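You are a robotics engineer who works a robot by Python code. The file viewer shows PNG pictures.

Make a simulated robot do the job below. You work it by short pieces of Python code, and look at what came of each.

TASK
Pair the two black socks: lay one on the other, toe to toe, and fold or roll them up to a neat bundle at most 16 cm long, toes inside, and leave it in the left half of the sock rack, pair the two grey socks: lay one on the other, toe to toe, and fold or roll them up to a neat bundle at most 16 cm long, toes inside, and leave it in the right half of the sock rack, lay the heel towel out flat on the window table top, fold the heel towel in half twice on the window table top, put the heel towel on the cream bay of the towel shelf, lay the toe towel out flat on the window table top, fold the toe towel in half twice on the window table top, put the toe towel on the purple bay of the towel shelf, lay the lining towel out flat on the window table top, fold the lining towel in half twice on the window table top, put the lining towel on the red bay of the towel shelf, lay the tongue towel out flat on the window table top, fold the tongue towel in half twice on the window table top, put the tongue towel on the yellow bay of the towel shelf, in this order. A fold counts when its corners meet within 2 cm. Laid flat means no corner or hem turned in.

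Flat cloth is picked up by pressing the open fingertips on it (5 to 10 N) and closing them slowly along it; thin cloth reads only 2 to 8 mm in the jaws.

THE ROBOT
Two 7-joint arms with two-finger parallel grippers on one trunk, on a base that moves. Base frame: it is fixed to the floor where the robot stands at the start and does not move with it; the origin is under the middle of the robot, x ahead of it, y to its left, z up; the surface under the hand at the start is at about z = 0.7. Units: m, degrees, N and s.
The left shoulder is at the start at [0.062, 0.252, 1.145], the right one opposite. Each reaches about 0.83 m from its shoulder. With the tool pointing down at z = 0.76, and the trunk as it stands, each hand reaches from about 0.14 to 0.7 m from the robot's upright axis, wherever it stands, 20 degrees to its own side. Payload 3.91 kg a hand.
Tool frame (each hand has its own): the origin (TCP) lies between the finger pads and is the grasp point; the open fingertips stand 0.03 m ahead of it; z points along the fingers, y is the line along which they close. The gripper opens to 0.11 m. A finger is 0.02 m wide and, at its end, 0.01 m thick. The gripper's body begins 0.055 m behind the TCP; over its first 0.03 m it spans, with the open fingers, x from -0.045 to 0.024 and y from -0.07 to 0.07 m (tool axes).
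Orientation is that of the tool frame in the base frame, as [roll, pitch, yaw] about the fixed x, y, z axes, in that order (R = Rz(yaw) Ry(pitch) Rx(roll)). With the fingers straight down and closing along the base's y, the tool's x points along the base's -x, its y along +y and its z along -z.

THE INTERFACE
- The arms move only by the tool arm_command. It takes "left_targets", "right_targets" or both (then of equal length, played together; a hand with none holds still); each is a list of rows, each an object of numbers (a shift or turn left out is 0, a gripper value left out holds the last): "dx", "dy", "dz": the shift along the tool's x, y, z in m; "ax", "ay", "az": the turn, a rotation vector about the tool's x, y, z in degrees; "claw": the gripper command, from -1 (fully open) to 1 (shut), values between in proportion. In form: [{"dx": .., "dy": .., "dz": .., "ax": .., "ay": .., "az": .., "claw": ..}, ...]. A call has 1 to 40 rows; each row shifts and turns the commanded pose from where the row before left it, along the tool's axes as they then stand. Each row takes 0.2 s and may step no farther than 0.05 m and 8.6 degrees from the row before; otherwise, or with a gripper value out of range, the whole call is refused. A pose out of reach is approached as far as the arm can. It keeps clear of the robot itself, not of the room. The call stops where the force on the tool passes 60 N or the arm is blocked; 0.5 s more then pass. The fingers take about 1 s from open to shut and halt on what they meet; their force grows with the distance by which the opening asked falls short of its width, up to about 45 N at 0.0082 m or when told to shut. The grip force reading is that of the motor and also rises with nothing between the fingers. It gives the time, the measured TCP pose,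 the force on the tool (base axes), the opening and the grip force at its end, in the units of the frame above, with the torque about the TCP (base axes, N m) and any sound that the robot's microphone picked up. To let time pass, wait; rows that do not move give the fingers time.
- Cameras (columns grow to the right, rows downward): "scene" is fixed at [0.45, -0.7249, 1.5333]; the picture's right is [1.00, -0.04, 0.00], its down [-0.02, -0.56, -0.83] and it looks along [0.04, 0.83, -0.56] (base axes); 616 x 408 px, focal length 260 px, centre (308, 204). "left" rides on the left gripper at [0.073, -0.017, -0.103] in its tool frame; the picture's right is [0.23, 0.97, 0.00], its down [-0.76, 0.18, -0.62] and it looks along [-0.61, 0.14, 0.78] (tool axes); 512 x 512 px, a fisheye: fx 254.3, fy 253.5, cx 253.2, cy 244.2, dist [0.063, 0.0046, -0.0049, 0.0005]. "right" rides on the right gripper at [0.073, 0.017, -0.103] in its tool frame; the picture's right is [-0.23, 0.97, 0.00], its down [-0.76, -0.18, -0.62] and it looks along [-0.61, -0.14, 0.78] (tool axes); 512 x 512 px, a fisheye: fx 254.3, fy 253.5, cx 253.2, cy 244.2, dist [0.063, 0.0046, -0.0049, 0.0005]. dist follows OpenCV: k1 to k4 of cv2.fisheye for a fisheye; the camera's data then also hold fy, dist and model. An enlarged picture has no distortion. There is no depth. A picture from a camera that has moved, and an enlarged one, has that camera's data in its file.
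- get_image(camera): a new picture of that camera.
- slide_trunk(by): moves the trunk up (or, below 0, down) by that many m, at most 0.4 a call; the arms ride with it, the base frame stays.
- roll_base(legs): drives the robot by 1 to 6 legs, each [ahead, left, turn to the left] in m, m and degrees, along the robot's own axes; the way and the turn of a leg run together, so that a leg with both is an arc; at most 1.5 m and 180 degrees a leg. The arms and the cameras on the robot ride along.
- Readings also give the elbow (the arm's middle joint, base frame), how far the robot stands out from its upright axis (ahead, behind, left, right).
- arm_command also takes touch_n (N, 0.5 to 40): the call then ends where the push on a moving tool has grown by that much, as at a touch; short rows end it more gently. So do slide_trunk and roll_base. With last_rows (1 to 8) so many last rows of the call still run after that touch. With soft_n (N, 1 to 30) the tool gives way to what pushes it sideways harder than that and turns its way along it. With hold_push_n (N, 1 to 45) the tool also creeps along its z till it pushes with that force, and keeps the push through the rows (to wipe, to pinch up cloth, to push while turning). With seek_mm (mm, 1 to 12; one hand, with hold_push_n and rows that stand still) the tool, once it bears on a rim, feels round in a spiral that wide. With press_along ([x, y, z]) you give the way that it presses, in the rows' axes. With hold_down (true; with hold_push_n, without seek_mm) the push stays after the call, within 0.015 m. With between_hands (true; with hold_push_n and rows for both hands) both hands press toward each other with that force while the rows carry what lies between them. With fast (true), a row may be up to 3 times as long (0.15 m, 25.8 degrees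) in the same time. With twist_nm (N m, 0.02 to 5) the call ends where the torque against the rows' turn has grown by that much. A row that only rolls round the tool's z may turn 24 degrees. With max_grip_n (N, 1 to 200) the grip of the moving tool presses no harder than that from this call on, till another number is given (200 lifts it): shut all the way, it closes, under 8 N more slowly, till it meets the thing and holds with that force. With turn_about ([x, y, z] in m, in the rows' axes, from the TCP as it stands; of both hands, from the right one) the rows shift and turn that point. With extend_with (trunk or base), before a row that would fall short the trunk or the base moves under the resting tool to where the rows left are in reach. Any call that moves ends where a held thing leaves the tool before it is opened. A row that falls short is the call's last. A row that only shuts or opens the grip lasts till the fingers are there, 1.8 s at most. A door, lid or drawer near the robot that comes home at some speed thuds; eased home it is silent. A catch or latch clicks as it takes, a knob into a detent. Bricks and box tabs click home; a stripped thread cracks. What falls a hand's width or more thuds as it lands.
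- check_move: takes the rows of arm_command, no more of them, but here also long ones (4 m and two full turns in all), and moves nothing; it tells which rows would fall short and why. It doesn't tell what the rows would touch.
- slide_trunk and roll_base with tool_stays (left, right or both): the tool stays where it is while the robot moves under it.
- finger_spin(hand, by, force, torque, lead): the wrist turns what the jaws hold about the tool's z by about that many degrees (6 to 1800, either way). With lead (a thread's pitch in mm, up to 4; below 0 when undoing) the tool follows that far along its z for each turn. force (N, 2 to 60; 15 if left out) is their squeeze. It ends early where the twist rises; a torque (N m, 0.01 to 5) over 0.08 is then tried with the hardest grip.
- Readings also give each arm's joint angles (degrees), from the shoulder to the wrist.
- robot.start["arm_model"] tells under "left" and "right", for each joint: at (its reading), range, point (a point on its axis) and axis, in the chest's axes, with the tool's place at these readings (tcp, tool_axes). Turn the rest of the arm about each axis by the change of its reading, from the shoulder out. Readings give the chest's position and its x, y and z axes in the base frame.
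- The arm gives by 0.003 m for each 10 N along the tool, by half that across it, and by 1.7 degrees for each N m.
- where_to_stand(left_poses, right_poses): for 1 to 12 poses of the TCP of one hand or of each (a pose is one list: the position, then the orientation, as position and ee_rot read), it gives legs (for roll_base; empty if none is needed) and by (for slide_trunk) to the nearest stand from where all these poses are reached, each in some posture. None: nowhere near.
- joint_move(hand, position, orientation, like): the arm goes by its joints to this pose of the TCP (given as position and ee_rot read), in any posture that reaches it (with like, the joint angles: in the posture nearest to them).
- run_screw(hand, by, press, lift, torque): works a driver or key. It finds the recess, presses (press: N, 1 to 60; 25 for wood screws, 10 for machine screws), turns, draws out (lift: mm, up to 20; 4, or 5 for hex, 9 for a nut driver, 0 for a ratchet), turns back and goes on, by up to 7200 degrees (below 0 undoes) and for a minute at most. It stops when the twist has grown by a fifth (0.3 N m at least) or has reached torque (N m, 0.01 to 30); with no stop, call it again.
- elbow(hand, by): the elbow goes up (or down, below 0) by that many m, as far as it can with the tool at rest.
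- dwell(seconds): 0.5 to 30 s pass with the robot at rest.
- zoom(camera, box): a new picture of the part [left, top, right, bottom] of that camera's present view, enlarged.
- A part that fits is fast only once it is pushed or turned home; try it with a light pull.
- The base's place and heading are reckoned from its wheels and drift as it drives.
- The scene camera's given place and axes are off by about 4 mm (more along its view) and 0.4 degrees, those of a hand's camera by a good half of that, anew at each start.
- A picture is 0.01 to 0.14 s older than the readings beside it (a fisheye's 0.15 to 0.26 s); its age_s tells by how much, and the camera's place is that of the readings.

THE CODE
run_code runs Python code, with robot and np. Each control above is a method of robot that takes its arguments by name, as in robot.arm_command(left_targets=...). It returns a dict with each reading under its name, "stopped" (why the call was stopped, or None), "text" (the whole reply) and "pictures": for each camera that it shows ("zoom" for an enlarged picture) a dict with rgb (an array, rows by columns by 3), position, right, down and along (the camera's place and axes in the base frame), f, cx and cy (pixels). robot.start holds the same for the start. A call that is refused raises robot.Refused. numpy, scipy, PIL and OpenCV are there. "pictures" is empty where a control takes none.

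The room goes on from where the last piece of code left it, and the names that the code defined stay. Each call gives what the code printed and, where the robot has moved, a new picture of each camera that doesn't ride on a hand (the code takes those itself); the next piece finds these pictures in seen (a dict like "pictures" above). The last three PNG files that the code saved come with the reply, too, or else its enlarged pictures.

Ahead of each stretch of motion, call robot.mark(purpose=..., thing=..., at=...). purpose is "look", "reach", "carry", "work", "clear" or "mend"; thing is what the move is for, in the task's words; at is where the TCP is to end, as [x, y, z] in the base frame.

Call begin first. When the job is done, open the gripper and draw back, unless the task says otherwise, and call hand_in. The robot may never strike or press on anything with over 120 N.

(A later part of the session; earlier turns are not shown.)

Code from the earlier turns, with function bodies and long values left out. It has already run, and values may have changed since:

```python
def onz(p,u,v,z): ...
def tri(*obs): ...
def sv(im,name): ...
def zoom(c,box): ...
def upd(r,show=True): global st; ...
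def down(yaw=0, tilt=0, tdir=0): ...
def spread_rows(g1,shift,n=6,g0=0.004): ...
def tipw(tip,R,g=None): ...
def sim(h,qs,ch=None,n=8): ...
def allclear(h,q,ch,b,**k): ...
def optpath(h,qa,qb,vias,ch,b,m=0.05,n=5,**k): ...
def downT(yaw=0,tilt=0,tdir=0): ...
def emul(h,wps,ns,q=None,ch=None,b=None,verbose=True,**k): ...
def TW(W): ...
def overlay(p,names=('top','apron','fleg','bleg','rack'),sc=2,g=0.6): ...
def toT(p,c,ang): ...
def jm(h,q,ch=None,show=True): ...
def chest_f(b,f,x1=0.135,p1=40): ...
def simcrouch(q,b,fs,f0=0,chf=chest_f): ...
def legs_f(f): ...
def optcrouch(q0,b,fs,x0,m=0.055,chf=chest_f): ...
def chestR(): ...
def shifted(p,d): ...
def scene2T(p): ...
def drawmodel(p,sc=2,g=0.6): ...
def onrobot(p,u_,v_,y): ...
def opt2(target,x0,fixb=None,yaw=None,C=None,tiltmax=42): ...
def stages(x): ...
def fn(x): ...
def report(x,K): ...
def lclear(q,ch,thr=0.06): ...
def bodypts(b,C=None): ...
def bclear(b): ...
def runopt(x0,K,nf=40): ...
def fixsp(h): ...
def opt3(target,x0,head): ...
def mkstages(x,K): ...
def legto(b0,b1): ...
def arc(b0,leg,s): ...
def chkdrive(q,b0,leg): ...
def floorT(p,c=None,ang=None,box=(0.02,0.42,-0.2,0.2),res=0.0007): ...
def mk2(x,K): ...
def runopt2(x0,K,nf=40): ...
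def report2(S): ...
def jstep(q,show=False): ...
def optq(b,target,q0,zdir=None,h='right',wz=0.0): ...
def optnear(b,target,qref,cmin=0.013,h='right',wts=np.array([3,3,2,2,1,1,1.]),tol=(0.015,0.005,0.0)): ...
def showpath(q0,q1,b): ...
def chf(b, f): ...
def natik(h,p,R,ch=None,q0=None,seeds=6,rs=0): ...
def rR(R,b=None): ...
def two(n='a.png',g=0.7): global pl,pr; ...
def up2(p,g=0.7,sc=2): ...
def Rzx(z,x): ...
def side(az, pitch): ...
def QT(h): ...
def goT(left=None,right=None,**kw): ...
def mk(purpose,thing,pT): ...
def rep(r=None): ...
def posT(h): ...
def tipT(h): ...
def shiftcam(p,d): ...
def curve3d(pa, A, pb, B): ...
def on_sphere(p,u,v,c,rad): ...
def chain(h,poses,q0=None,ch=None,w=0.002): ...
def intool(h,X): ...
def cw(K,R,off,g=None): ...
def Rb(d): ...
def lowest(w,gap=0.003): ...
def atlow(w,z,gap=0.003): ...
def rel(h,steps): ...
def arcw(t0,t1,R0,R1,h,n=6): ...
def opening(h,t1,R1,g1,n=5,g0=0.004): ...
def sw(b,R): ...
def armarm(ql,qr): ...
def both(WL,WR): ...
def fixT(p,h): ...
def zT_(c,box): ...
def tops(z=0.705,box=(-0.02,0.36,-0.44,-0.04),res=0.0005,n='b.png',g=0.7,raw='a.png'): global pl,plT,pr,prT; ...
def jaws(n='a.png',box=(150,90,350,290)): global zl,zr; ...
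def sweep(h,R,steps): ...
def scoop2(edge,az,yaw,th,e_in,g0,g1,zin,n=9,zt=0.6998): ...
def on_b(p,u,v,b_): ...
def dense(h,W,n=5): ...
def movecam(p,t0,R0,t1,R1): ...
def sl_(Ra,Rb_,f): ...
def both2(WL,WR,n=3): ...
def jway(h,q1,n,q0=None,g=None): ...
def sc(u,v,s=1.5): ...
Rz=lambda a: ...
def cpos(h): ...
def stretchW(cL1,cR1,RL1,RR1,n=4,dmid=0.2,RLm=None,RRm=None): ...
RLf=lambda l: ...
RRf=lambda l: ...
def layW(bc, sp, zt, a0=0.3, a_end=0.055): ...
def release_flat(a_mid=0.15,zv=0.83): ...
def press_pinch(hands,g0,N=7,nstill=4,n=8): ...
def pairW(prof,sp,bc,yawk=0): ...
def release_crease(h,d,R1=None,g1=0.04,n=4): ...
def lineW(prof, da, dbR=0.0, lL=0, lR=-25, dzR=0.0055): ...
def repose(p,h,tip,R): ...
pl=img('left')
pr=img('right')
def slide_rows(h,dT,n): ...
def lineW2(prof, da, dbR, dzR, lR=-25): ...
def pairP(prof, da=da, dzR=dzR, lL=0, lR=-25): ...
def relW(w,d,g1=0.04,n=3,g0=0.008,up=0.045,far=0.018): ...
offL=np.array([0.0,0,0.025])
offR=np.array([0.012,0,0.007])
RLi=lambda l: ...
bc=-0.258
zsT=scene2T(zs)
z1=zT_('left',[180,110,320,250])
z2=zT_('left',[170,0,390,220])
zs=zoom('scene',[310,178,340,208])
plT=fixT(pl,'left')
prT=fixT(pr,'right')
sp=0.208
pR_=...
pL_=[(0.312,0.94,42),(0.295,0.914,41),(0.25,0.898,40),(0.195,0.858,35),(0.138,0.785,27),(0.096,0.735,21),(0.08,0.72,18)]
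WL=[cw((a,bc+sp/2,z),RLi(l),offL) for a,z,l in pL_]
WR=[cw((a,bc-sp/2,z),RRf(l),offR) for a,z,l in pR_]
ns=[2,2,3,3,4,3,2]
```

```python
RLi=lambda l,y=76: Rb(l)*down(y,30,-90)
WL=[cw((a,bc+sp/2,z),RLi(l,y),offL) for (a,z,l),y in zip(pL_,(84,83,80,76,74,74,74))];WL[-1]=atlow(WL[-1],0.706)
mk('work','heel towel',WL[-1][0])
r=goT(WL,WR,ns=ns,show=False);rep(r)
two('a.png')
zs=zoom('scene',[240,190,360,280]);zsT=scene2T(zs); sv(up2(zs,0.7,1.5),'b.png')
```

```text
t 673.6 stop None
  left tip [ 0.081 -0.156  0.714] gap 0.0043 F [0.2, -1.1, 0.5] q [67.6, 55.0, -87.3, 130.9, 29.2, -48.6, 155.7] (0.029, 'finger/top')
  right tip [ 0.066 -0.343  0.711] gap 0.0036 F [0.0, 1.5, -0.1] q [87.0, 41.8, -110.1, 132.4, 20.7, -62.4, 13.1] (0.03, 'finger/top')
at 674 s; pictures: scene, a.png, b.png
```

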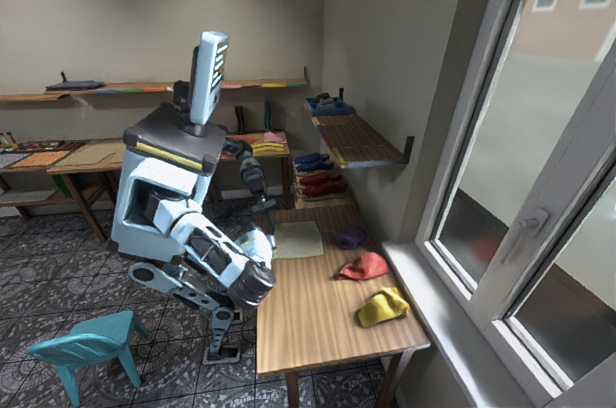

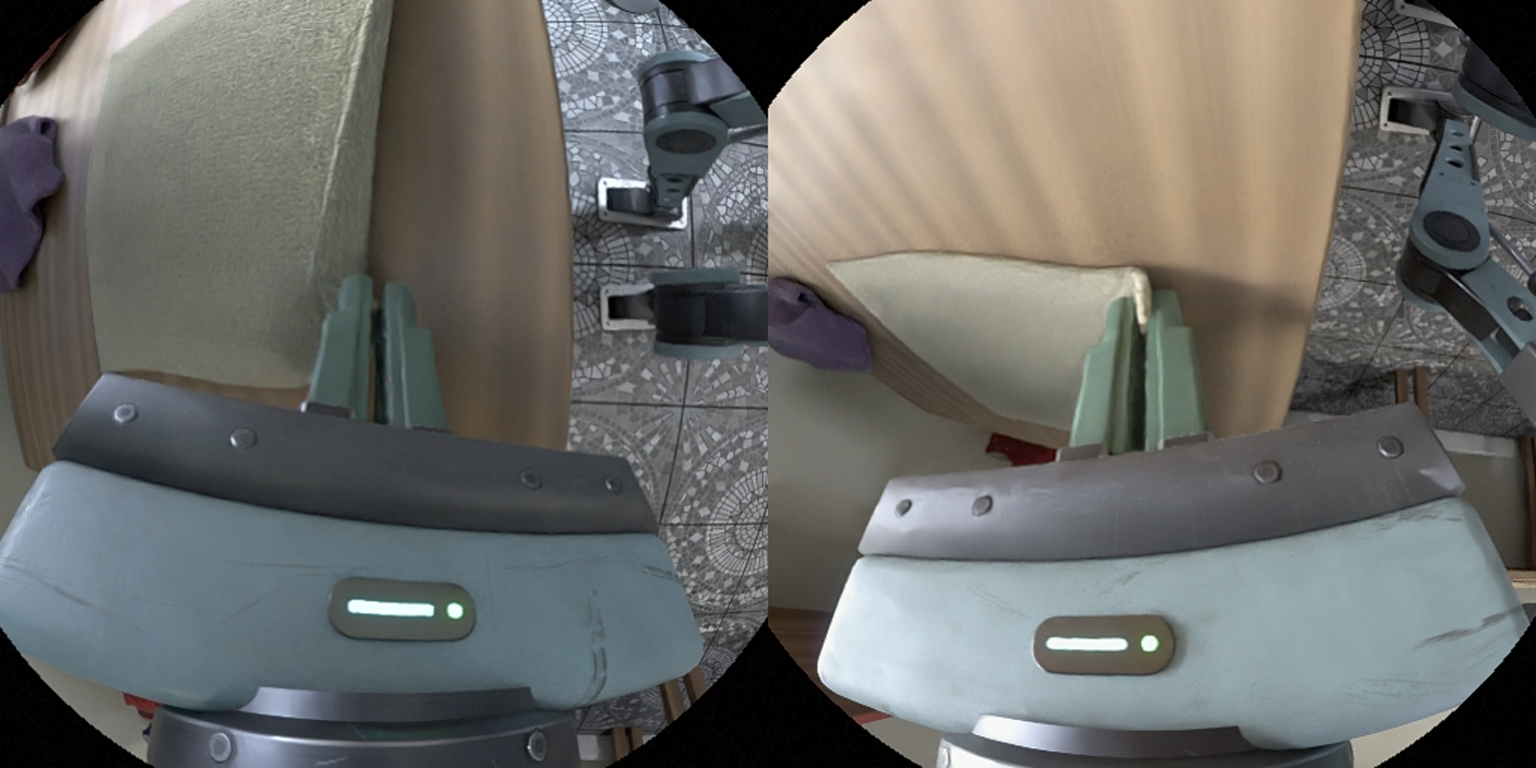

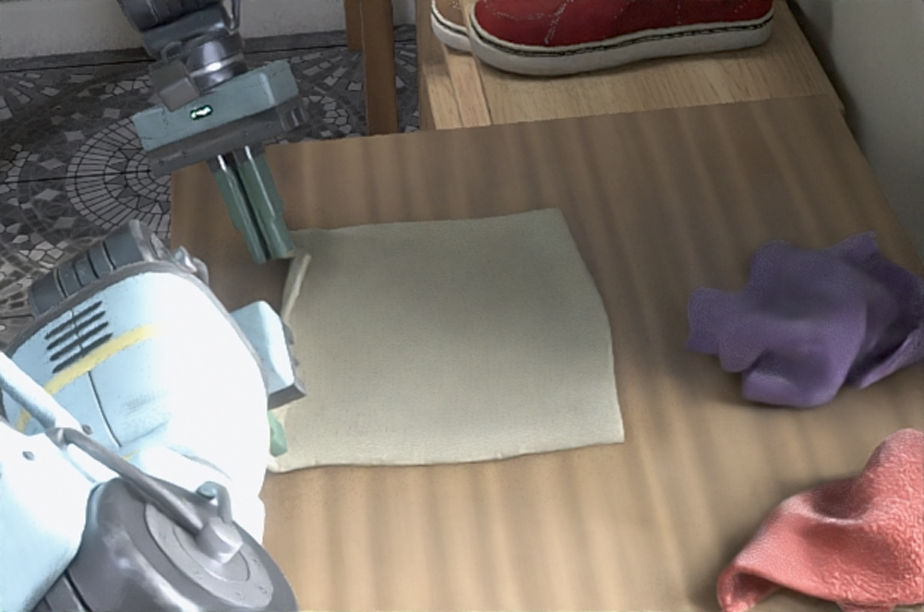

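```python
def release_flat(RL1,RL2,RLv,a_mid=0.155,zv=0.83):
    W={}
    for h,s,Ra,Rb_,Rf in(('left',1,RL1,RL2,RLv),('right',-1,RRf(16),RRf(11),down(90,8,90))):
        t=tipT(h)
        w=opening(h,t+[-0.03,0.004*s,0.014],Ra,0.045,n=4)
        w+=[tipw(t+[-0.028,0.004*s,0.04],Rb_),tipw((a_mid-0.04,bc+s*0.10,zv-0.015),sl_(Rb_,Rf,0.6),0.036),tipw((a_mid,bc+s*0.10,zv),Rf)]
        W[h]=w
    return W['left'],W['right'],[1,1,1,1,1,3,2]
WL,WR,ns=release_flat(RLi(15,74),Rb(10)*down(74,24,-90),down(82,0,-90))
mk('clear','heel towel',WL[-1][0])
r=goT(WL,WR,ns=ns,show=False);rep(r)
tops(z=0.704,box=(-0.02,0.36,-0.44,-0.06),res=0.0005)
zs=zoom('scene',[240,190,360,280]);zsT=scene2T(zs); sv(up2(zs,0.7,1.5),'c.png')
```

```text
t 676.1 stop None
  left tip [ 0.155 -0.159  0.829] gap 0.0361 F [-0.4, 0.5, -0.9] q [95.3, 32.3, -79.9, 115.7, 73.1, -96.3, 164.2] (0.137, 'fore/shelf')
  right tip [ 0.153 -0.357  0.832] gap 0.0363 F [-0.9, -0.5, 0.2] q [111.0, 35.2, -97.5, 117.0, 81.7, -74.6, -8.6] (0.153, 'fore/shelf')
at 676 s; pictures: scene, b.png, a.png, c.png
```

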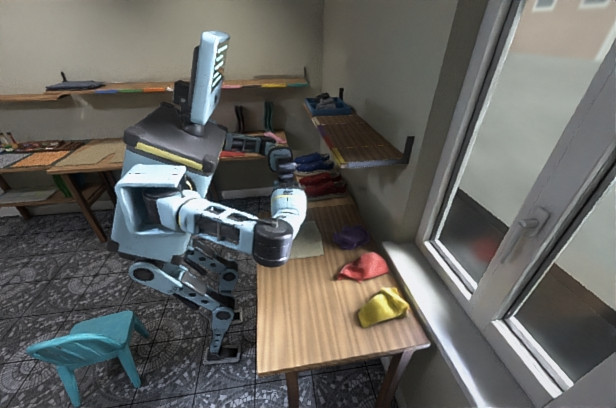

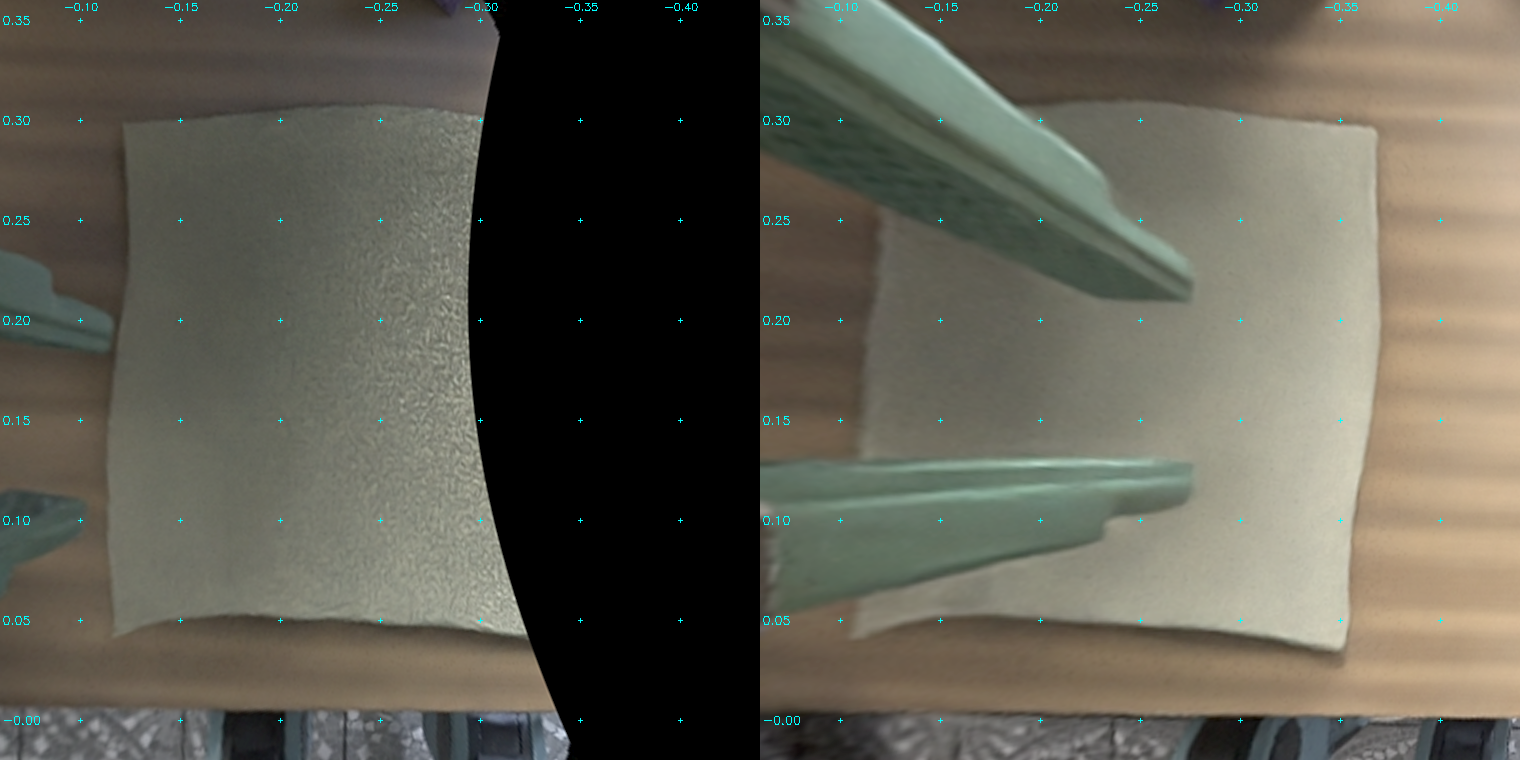

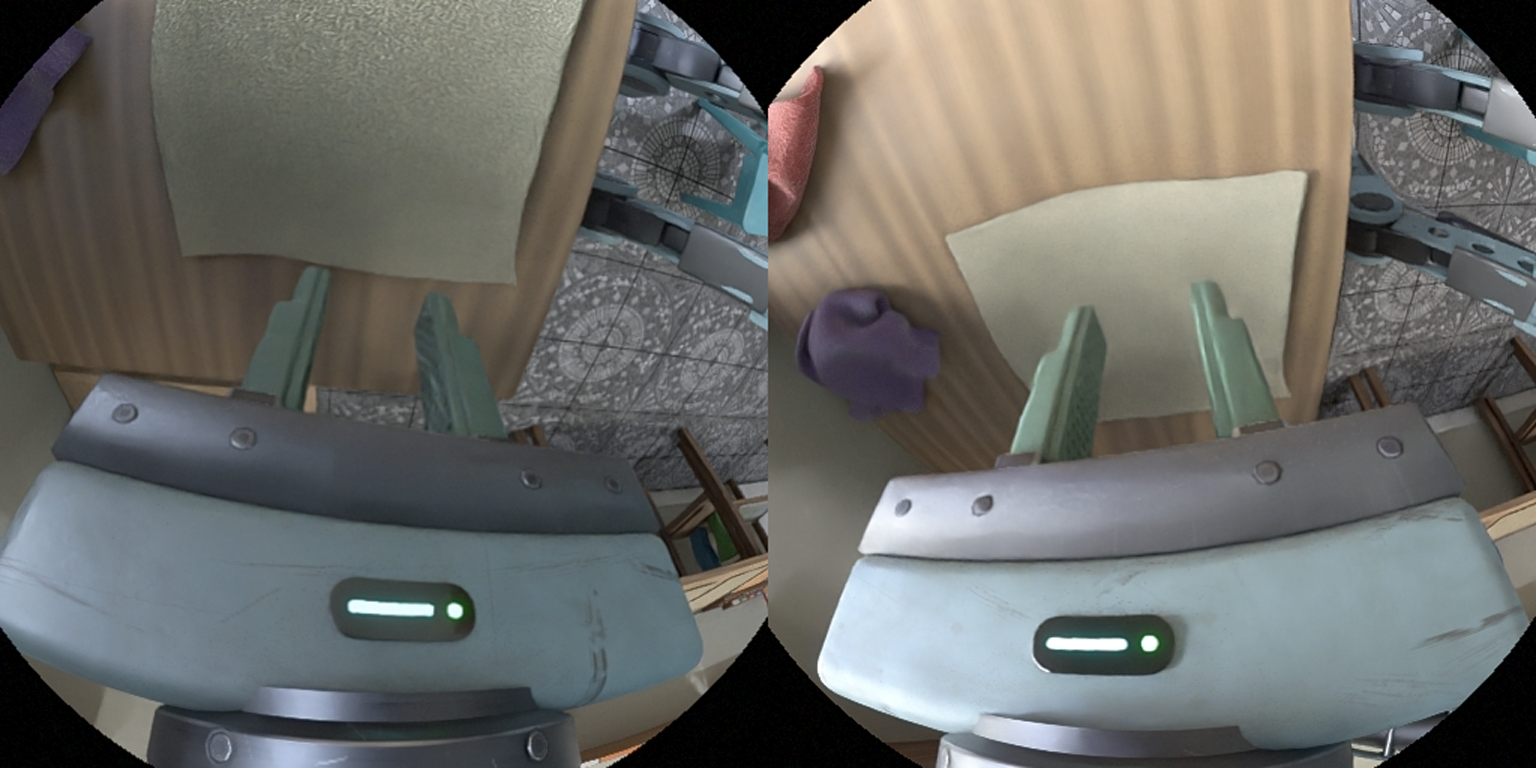

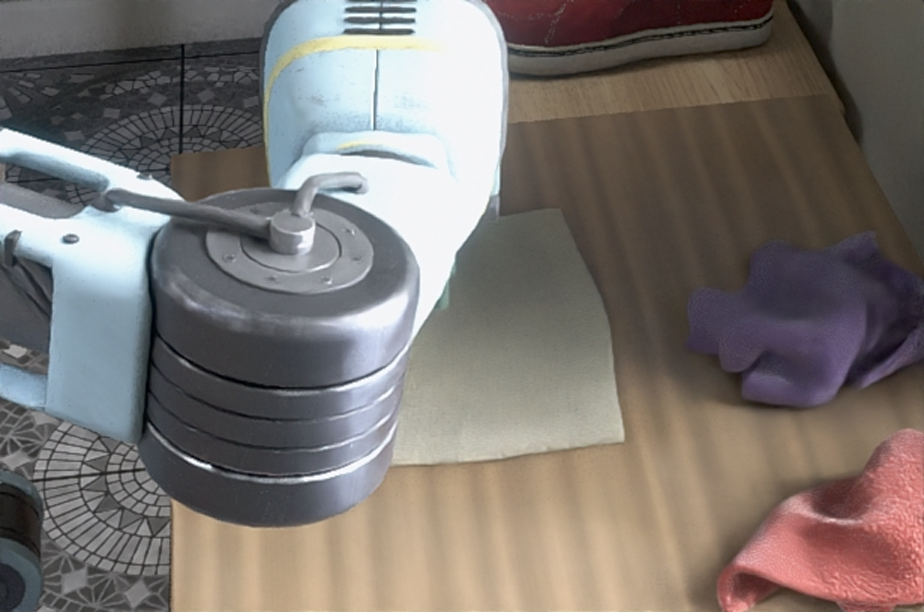

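```python
pL=np.array([0.166,-0.137]);pR=np.array([0.160,-0.347])
yw=np.degrees(np.arctan2(pL[1]-pR[1],pL[0]-pR[0]))-90;print(yw)
def pairW(prof,sp,bc,yL=-90):
    WL=[];WR=[]
    for a,z,l,y in prof:
        u=np.array([-np.sin(np.radians(y)),np.cos(np.radians(y)),0]);c=np.array([a,bc,z])
        WL.append(tipw(c+u*sp/2,Rb(l)*down(yL+y)));WR.append(tipw(c-u*sp/2,Rb(l)*down(90+y)))
    return WL,WR
spf=np.linalg.norm(pL-pR);bcf=(pL[1]+pR[1])/2
prof1=[(0.163,0.735,0,yw),(0.163,0.7075,0,yw),(0.15,0.755,-4,yw*0.6),(0.09,0.83,-16,0),(-0.02,0.845,-30,0),(-0.03,0.76,-32,0),(0.0,0.724,-32,0),(0.19,0.716,-28,0)]
WL,WR=pairW(prof1,spf,bcf,yL=88)
both2(WL,WR,1);goT(WL,WR,ns=[3,2,2,3,3,3,2,6],check=True)
```

```text
-1.636577041616718
0.0 0.0 (0.069, 'cam', 'wrist') [ 87  34 -85 109  63 -86 162] (0.064, 'finger/top') [ 104   26 -105  106   72  -74   -5] (0.064, 'finger/top')
0.0 0.0 (0.068, 'cam', 'wrist') [ 85  34 -87 106  60 -83 161] (0.036, 'finger/top') [ 101   25 -106  103   70  -71   -6] (0.036, 'finger/top')
0.0 0.0 (0.068, 'cam', 'wrist') [ 89  35 -84 110  68 -90 163] (0.082, 'finger/top') [ 105   26 -103  107   78  -76   -7] (0.083, 'finger/top')
0.0 0.0 (0.069, 'cam', 'wrist') [ 93  36 -79 119  87 -98 170] (0.147, 'fore/shelf') [110  28 -98 114  95 -84  -6] (0.147, 'fore/shelf')
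0.0 0.0 (0.069, 'cam', 'wrist') [ 128   32 -121  130  114  -64  172] (0.159, 'finger/top') [106  29 -98 125 105 -83   3] (0.159, 'finger/top')
0.0 0.0 (0.068, 'cam', 'wrist') [ 117   28 -128  123  105  -58  170] (0.072, 'finger/top') [  98   28 -104  118   96  -78   -3] (0.072, 'finger/top')
0.0 0.0 (0.069, 'cam', 'wrist') [ 113   26 -128  113  106  -59  163] (0.037, 'finger/top') [  96   26 -105  109   95  -77  -10] (0.036, 'finger/top')
0.0 0.0 (0.069, 'cam', 'wrist') [ 110   18 -120   73  116  -75  135] (0.031, 'finger/top') [  99   14 -100   67  101  -87  -39] (0.031, 'finger/top')
[3, 2, 2, 3, 3, 3, 2, 6] every row is in reach
at 676 s; pictures: scene
```

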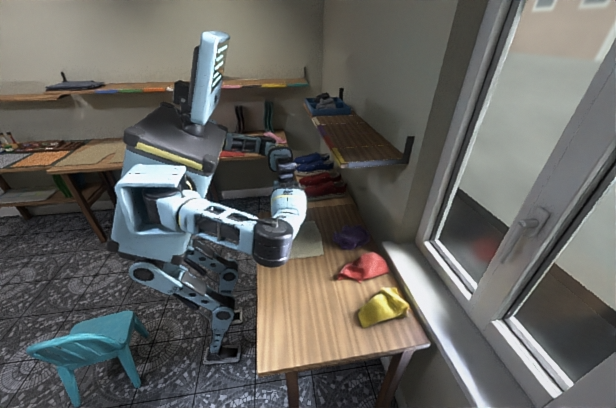

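```python
WL,WR=pairW(prof1[:2],spf,bcf,yL=88)
mk('reach','heel towel',WL[-1][0])
r=goT(WL,WR,ns=[3,2],show=False);rep(r)
mk('work','heel towel',WL[-1][0])
r=press_pinch(('left','right'),0.036,N=7,nstill=3,n=7);rep(r)
tops(z=0.704,box=(0.0,0.32,-0.40,-0.08),res=0.0005)
```

```text
t 677.4 stop None
  left tip [ 0.166 -0.136  0.708] gap 0.0361 F [0.6, 0.3, 0.5] q [84.2, 33.8, -85.4, 106.1, 59.6, -84.2, 160.0] (0.038, 'finger/top')
  right tip [ 0.161 -0.348  0.707] gap 0.0363 F [-0.1, -0.4, 0.3] q [100.9, 24.6, -106.5, 102.2, 69.6, -71.3, -5.9] (0.036, 'finger/top')
t 681.3 stop stopped in row 9 (right hand): the held thing left the tool; the commanded pose is now the measured one
  left tip [ 0.166 -0.137  0.705] gap 0.0061 F [1.0, -0.3, 1.7] q [83.7, 33.7, -85.3, 105.7, 59.0, -83.8, 159.7] (0.034, 'finger/top')
  right tip [ 0.162 -0.349  0.705] gap 0.0054 F [0.0, 1.0, 2.8] q [100.6, 24.5, -106.5, 102.2, 68.7, -71.1, -5.8] (0.034, 'finger/top')
at 681 s; pictures: scene, b.png, a.png
```

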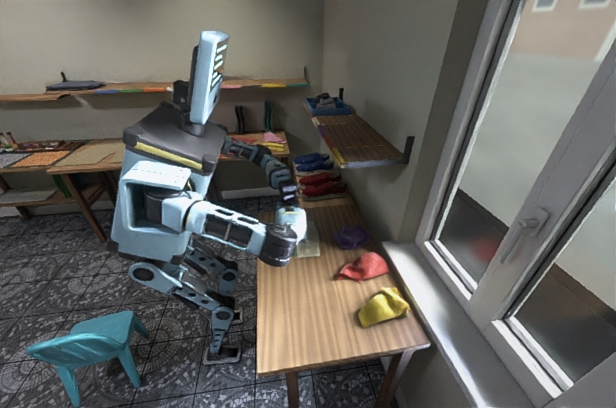

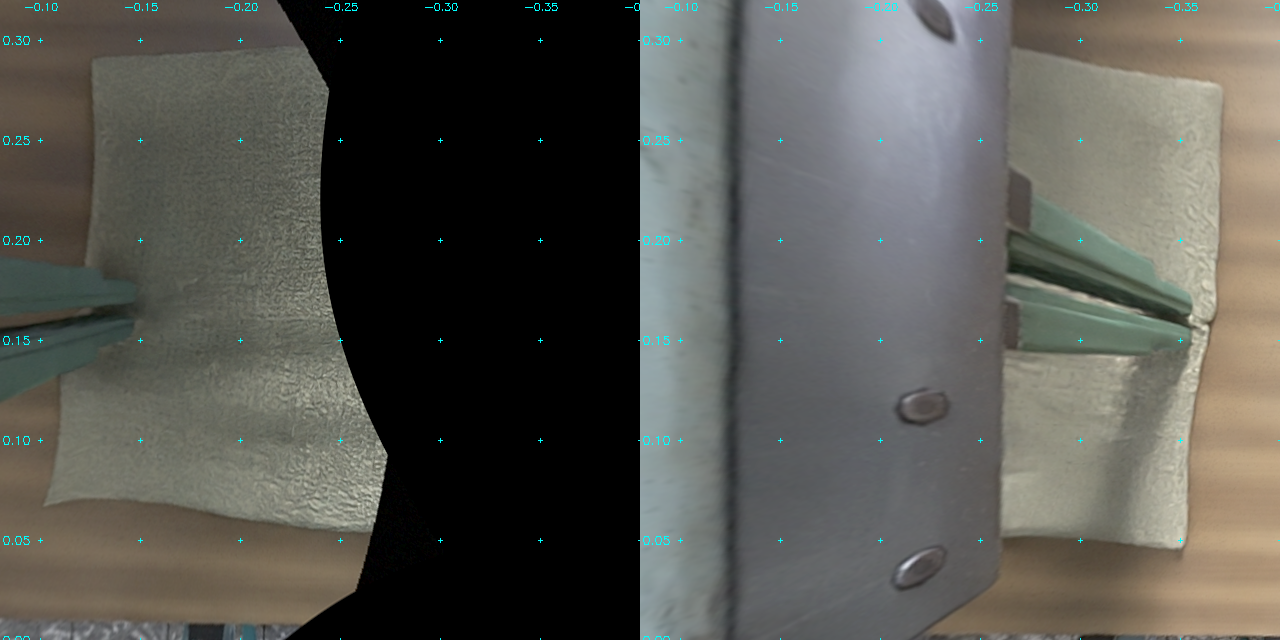

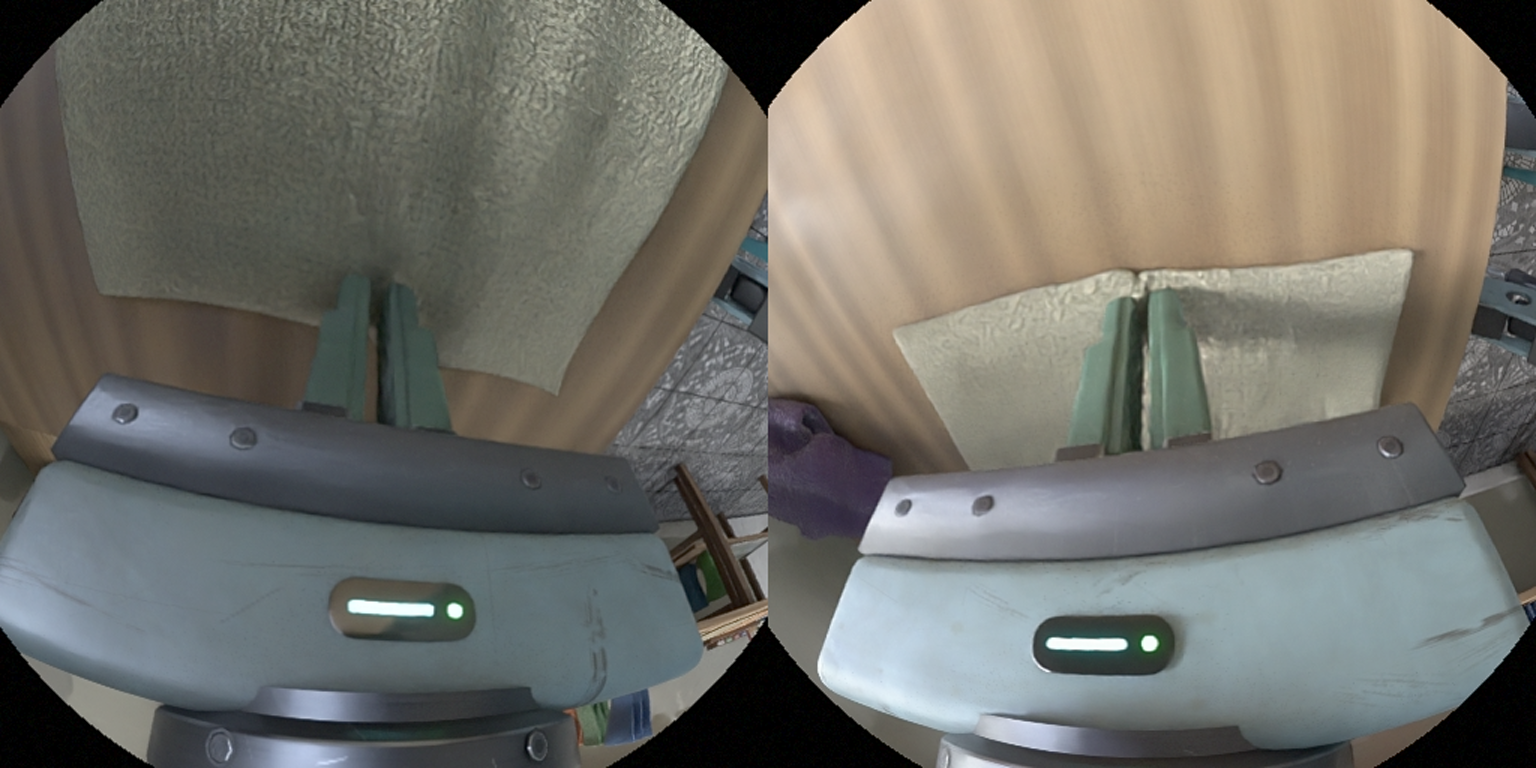

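```python
y=-3.63
cl=repose(plT,'left',(0.171,-0.147,0.704),down(-90+y));cr=repose(prT,'right',(0.158,-0.362,0.705),down(90+y))
for nm,c,uv in(('NL',cl,(120,228)),('FL',cl,(620,318)),('FR',cr,(900-768,320)),('NR',cr,(1408-768,203))): print('old',nm,onz(c,uv[0]/1.5,uv[1]/1.5,0.704).round(3))
for nm,c,uv in(('NL',plT,(557,394)),('FL',plT,(102,293)),('FR',prT,(893-768,330)),('NR',prT,(1412-768,251))): print('new',nm,onz(c,uv[0]/1.5,uv[1]/1.5,0.704).round(3))
zs2=zoom('scene',[240,190,360,280]); sv(up2(zs2,0.7,1.5),'c.png')
zs2T=scene2T(zs2)
```

```text
old NL [ 0.065 -0.127  0.704]
old FL [ 0.28  -0.133  0.704]
old FR [ 0.263 -0.391  0.704]
old NR [ 0.045 -0.381  0.704]
new NL [ 0.067 -0.102  0.704]
new FL [ 0.289 -0.126  0.704]
new FR [ 0.276 -0.37   0.704]
new NR [ 0.046 -0.351  0.704]
at 681 s; pictures: c.png
```

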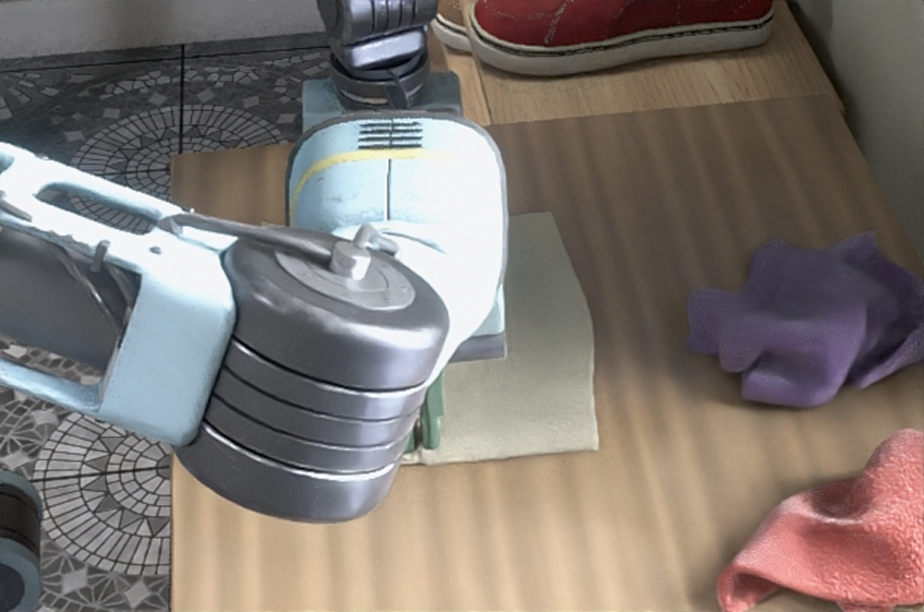

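```python
import time
print(prof1,spf,bcf)
tops()
print(tipT('left'),tipT('right'))
```

```text
[(0.163, 0.735, 0, np.float64(-1.636577041616718)), (0.163, 0.7075, 0, np.float64(-1.636577041616718)), (0.15, 0.755, -4, np.float64(-0.9819462249700308)), (0.09, 0.83, -16, 0), (-0.02, 0.845, -30, 0), (-0.03, 0.76, -32, 0), (0.0, 0.724, -32, 0), (0.19, 0.716, -28, 0)] 0.21008569680013914 -0.242
[ 0.16556237 -0.13749992  0.70460046] [ 0.16169374 -0.34873818  0.70490114]
at 681 s; pictures: b.png, a.png
```

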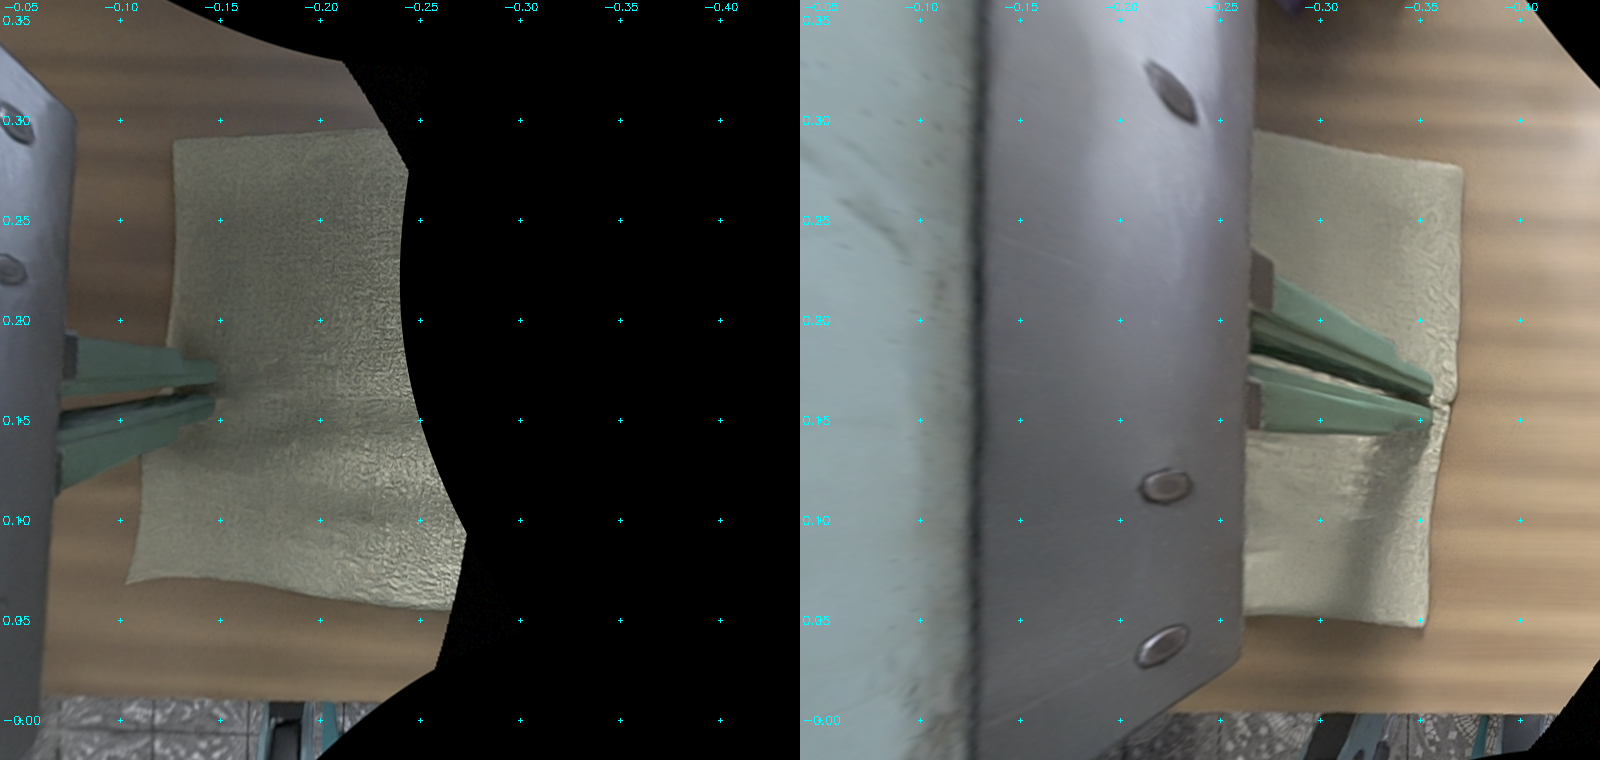

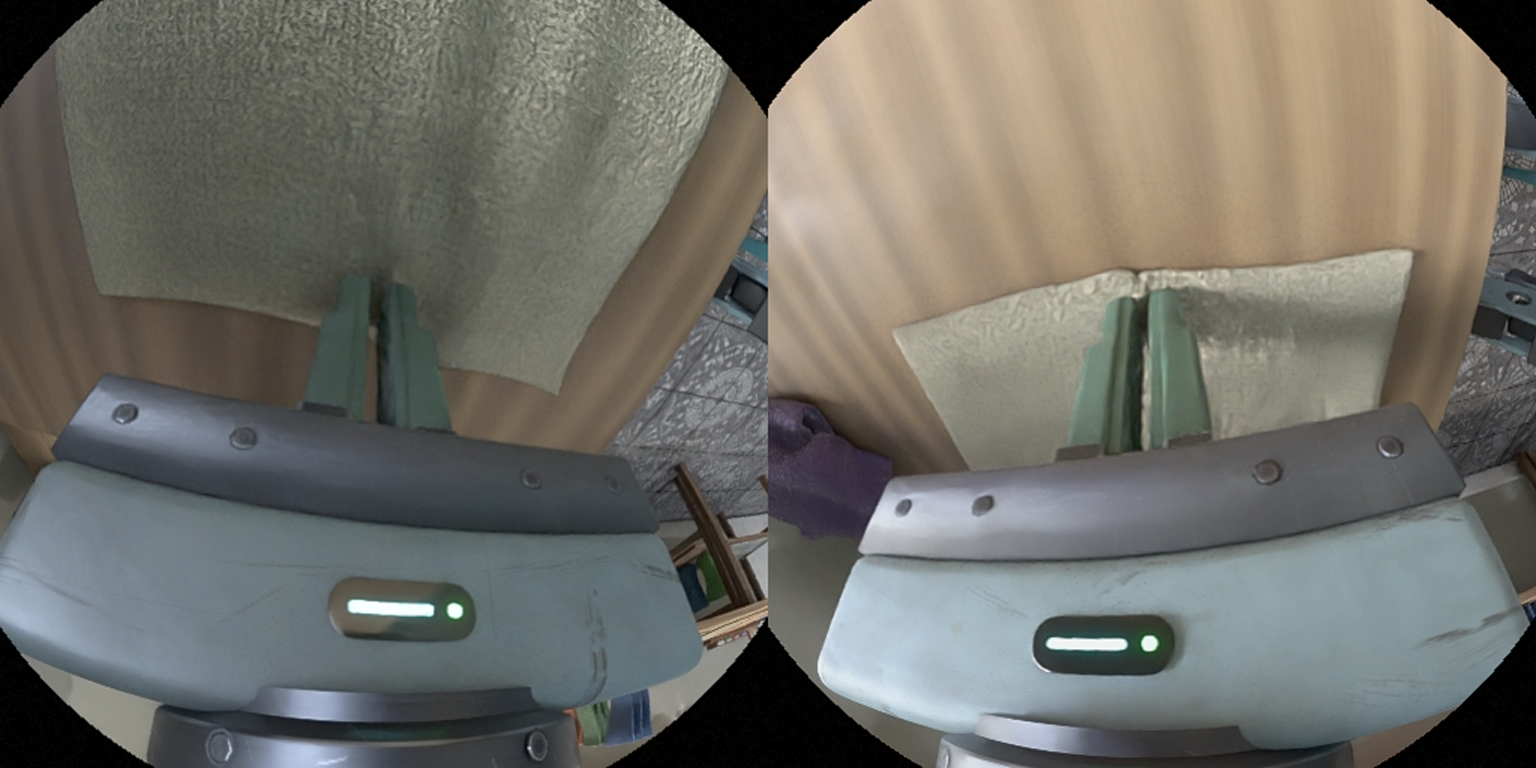

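```python
mk('mend','heel towel',posT('left')+[-0.008,0,0])
r=upd(robot.arm_command(left_targets=spread_rows(0.038,0.008,n=6,g0=0.004),right_targets=[dict(claw=1.0)]*6),False);rep(r)
tops()
```

```text
t 682.8 stop None
  left tip [ 0.159 -0.137  0.704] gap 0.0383 F [0.3, -0.5, 1.9] q [83.1, 34.3, -85.3, 107.2, 58.6, -84.0, 160.6] (0.034, 'finger/top')
  right tip [ 0.162 -0.349  0.705] gap 0.0028 F [0.8, 0.5, 2.5] q [100.5, 24.5, -106.5, 102.1, 68.7, -71.1, -5.8] (0.033, 'finger/top')
at 683 s; pictures: scene, b.png, a.png
```

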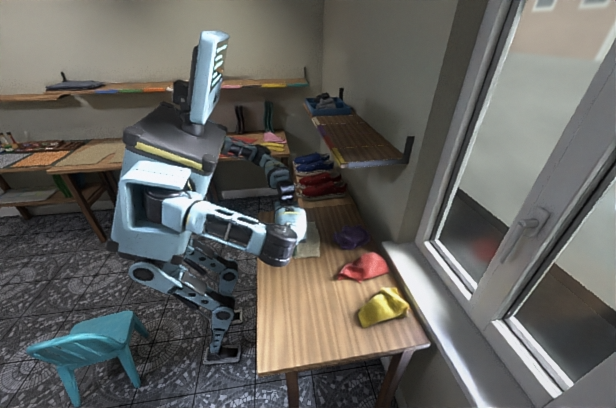

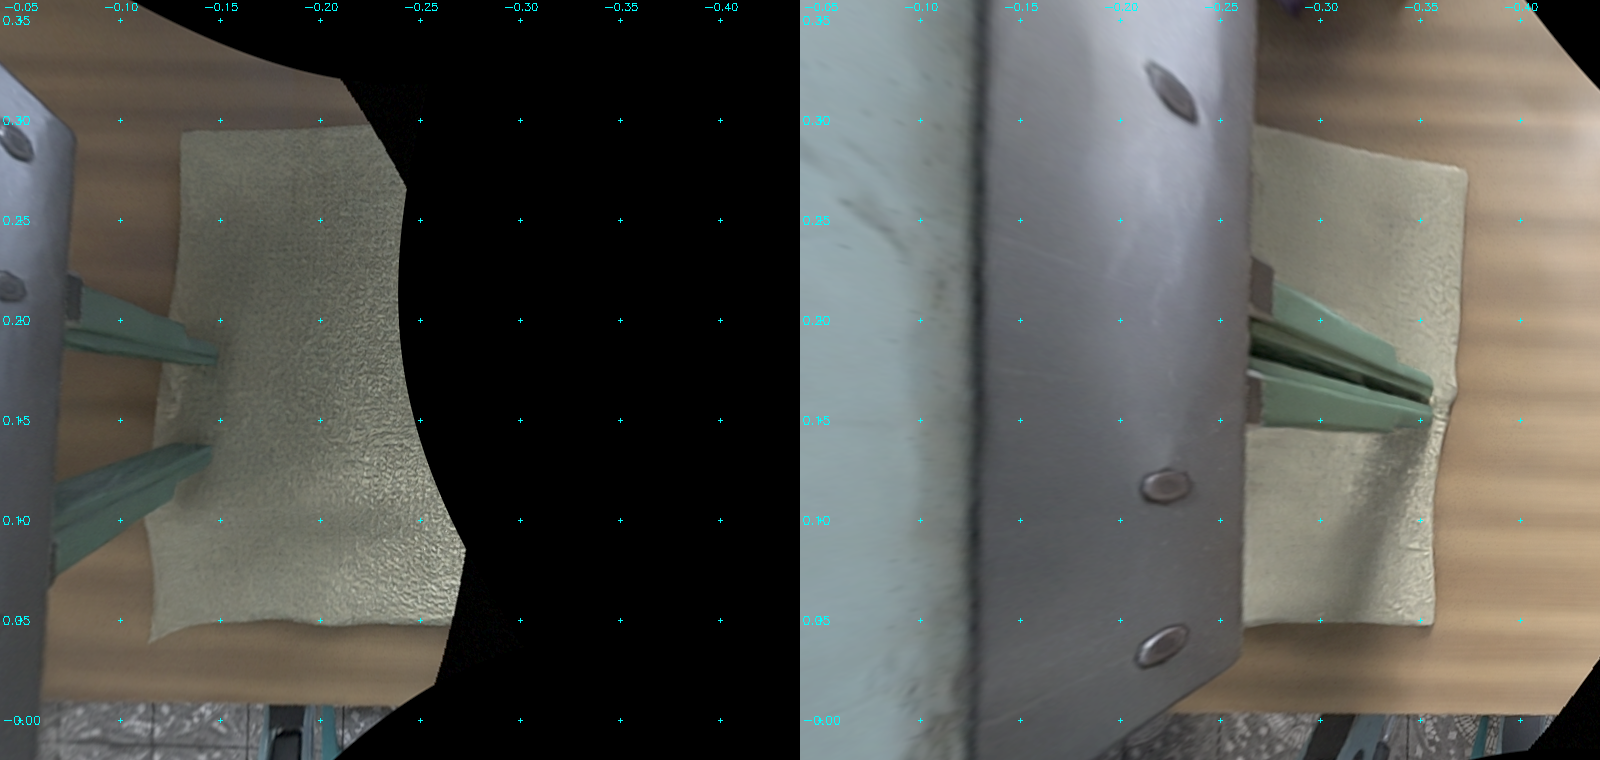

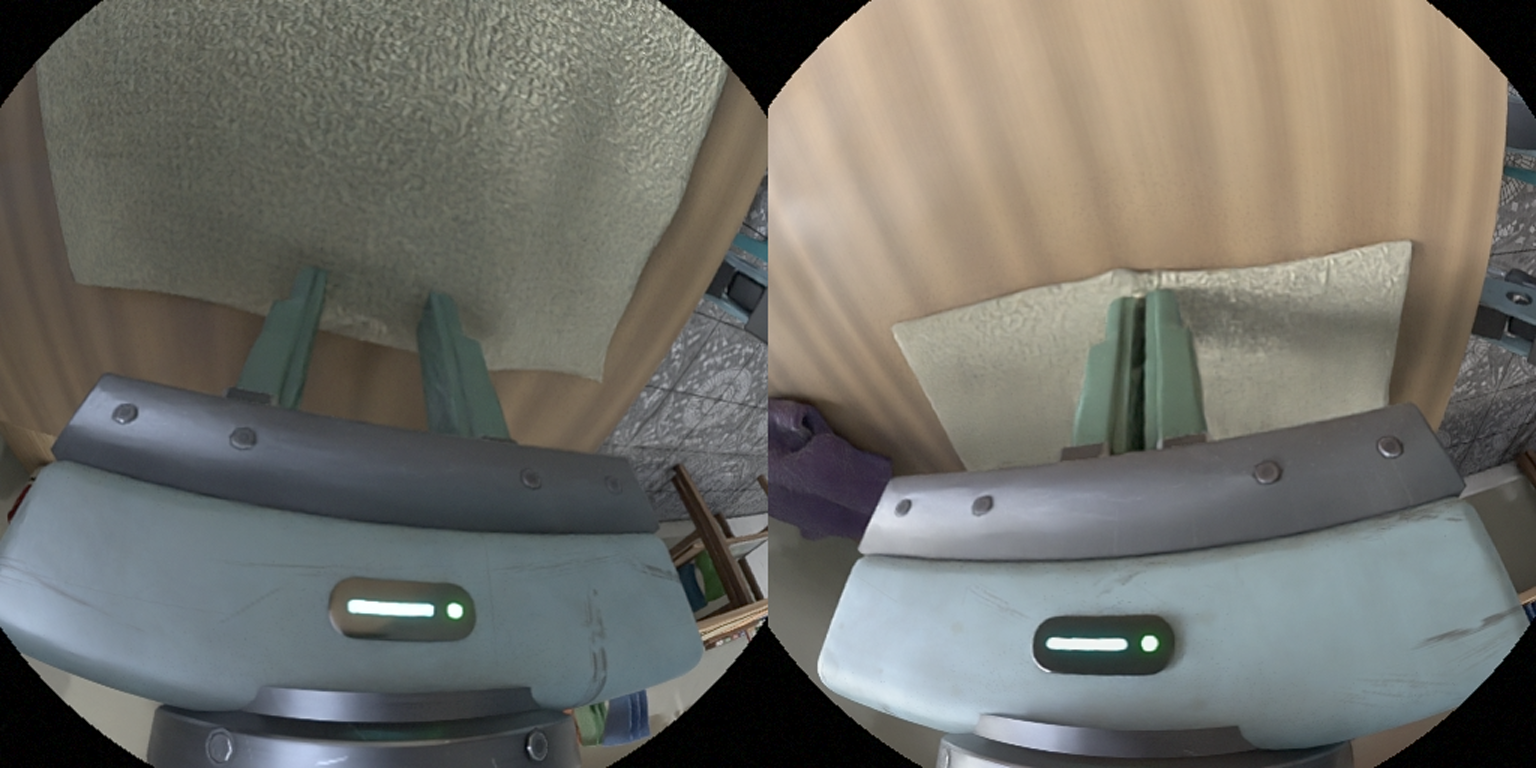

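```python
jaws(box=(170,110,330,270))
p=zoom('scene',[270,205,340,275]);sv(up2(p,0.8,1.5),'b.png')
```

```text
at 683 s; pictures: a.png, b.png
```

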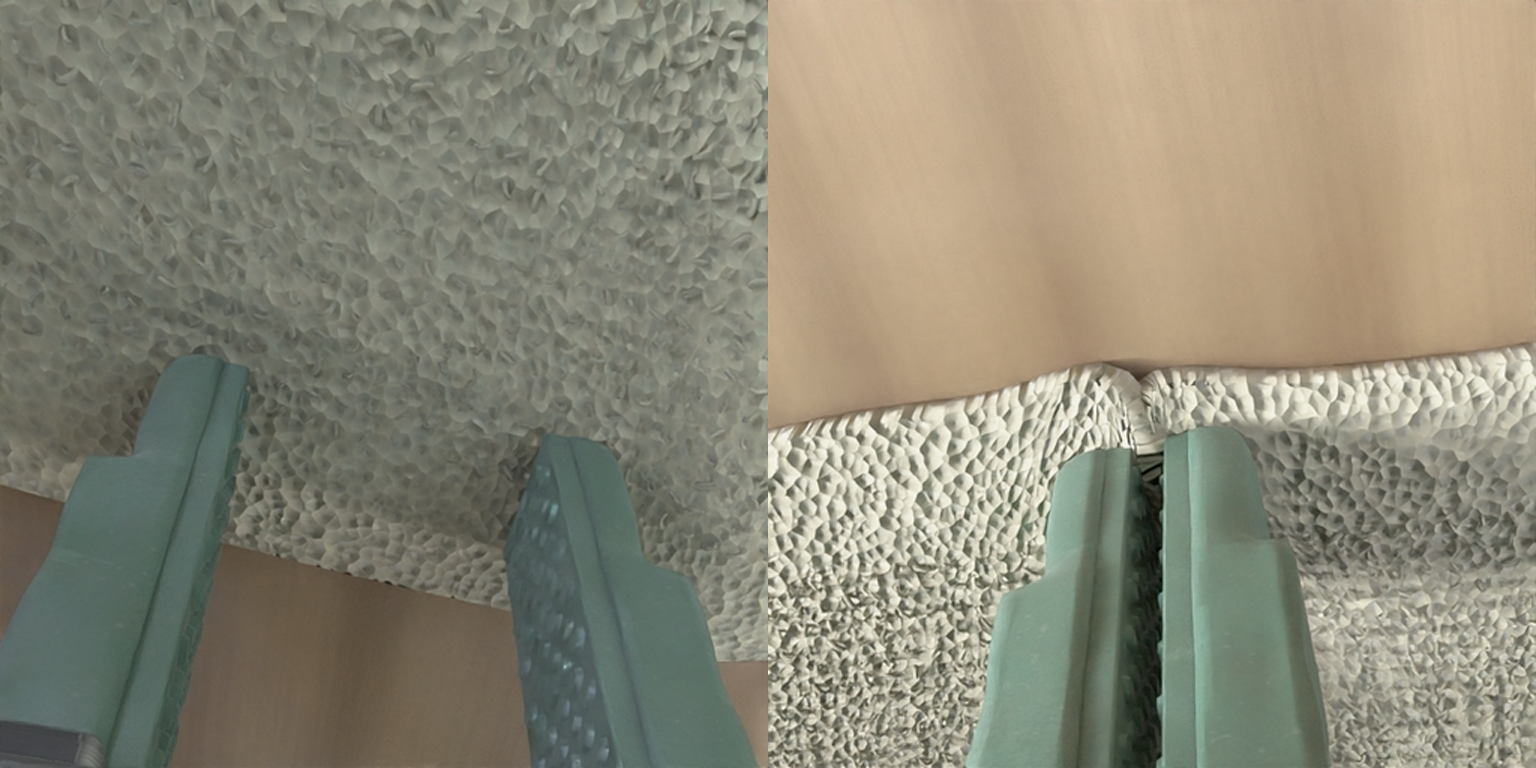

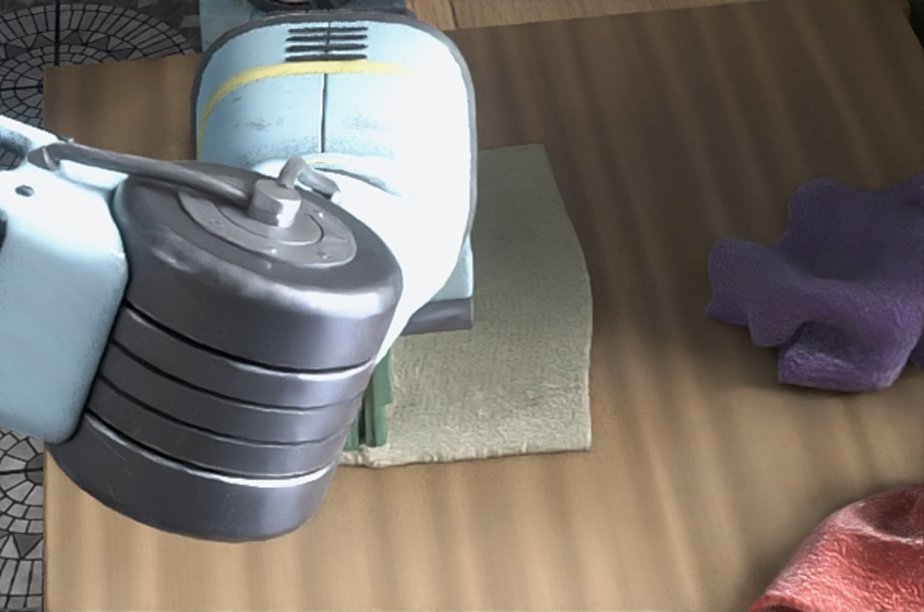

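```python
mk('mend','heel towel',posT('right')+[0.004,0,0])
r=upd(robot.arm_command(right_targets=spread_rows(0.038,-0.004,n=6,g0=0.003)),False);rep(r)
tops()
```

```text
t 690.2 stop None
  left tip [ 0.159 -0.137  0.704] gap 0.0383 F [1.6, 0.0, 3.2] q [83.1, 34.3, -85.3, 107.2, 58.6, -84.0, 160.6] (0.034, 'finger/top')
  right tip [ 0.165 -0.348  0.704] gap 0.0374 F [-0.3, -0.1, 3.6] q [100.5, 24.4, -106.3, 101.2, 69.0, -71.0, -6.4] (0.033, 'finger/top')
at 690 s; pictures: scene, b.png, a.png
```

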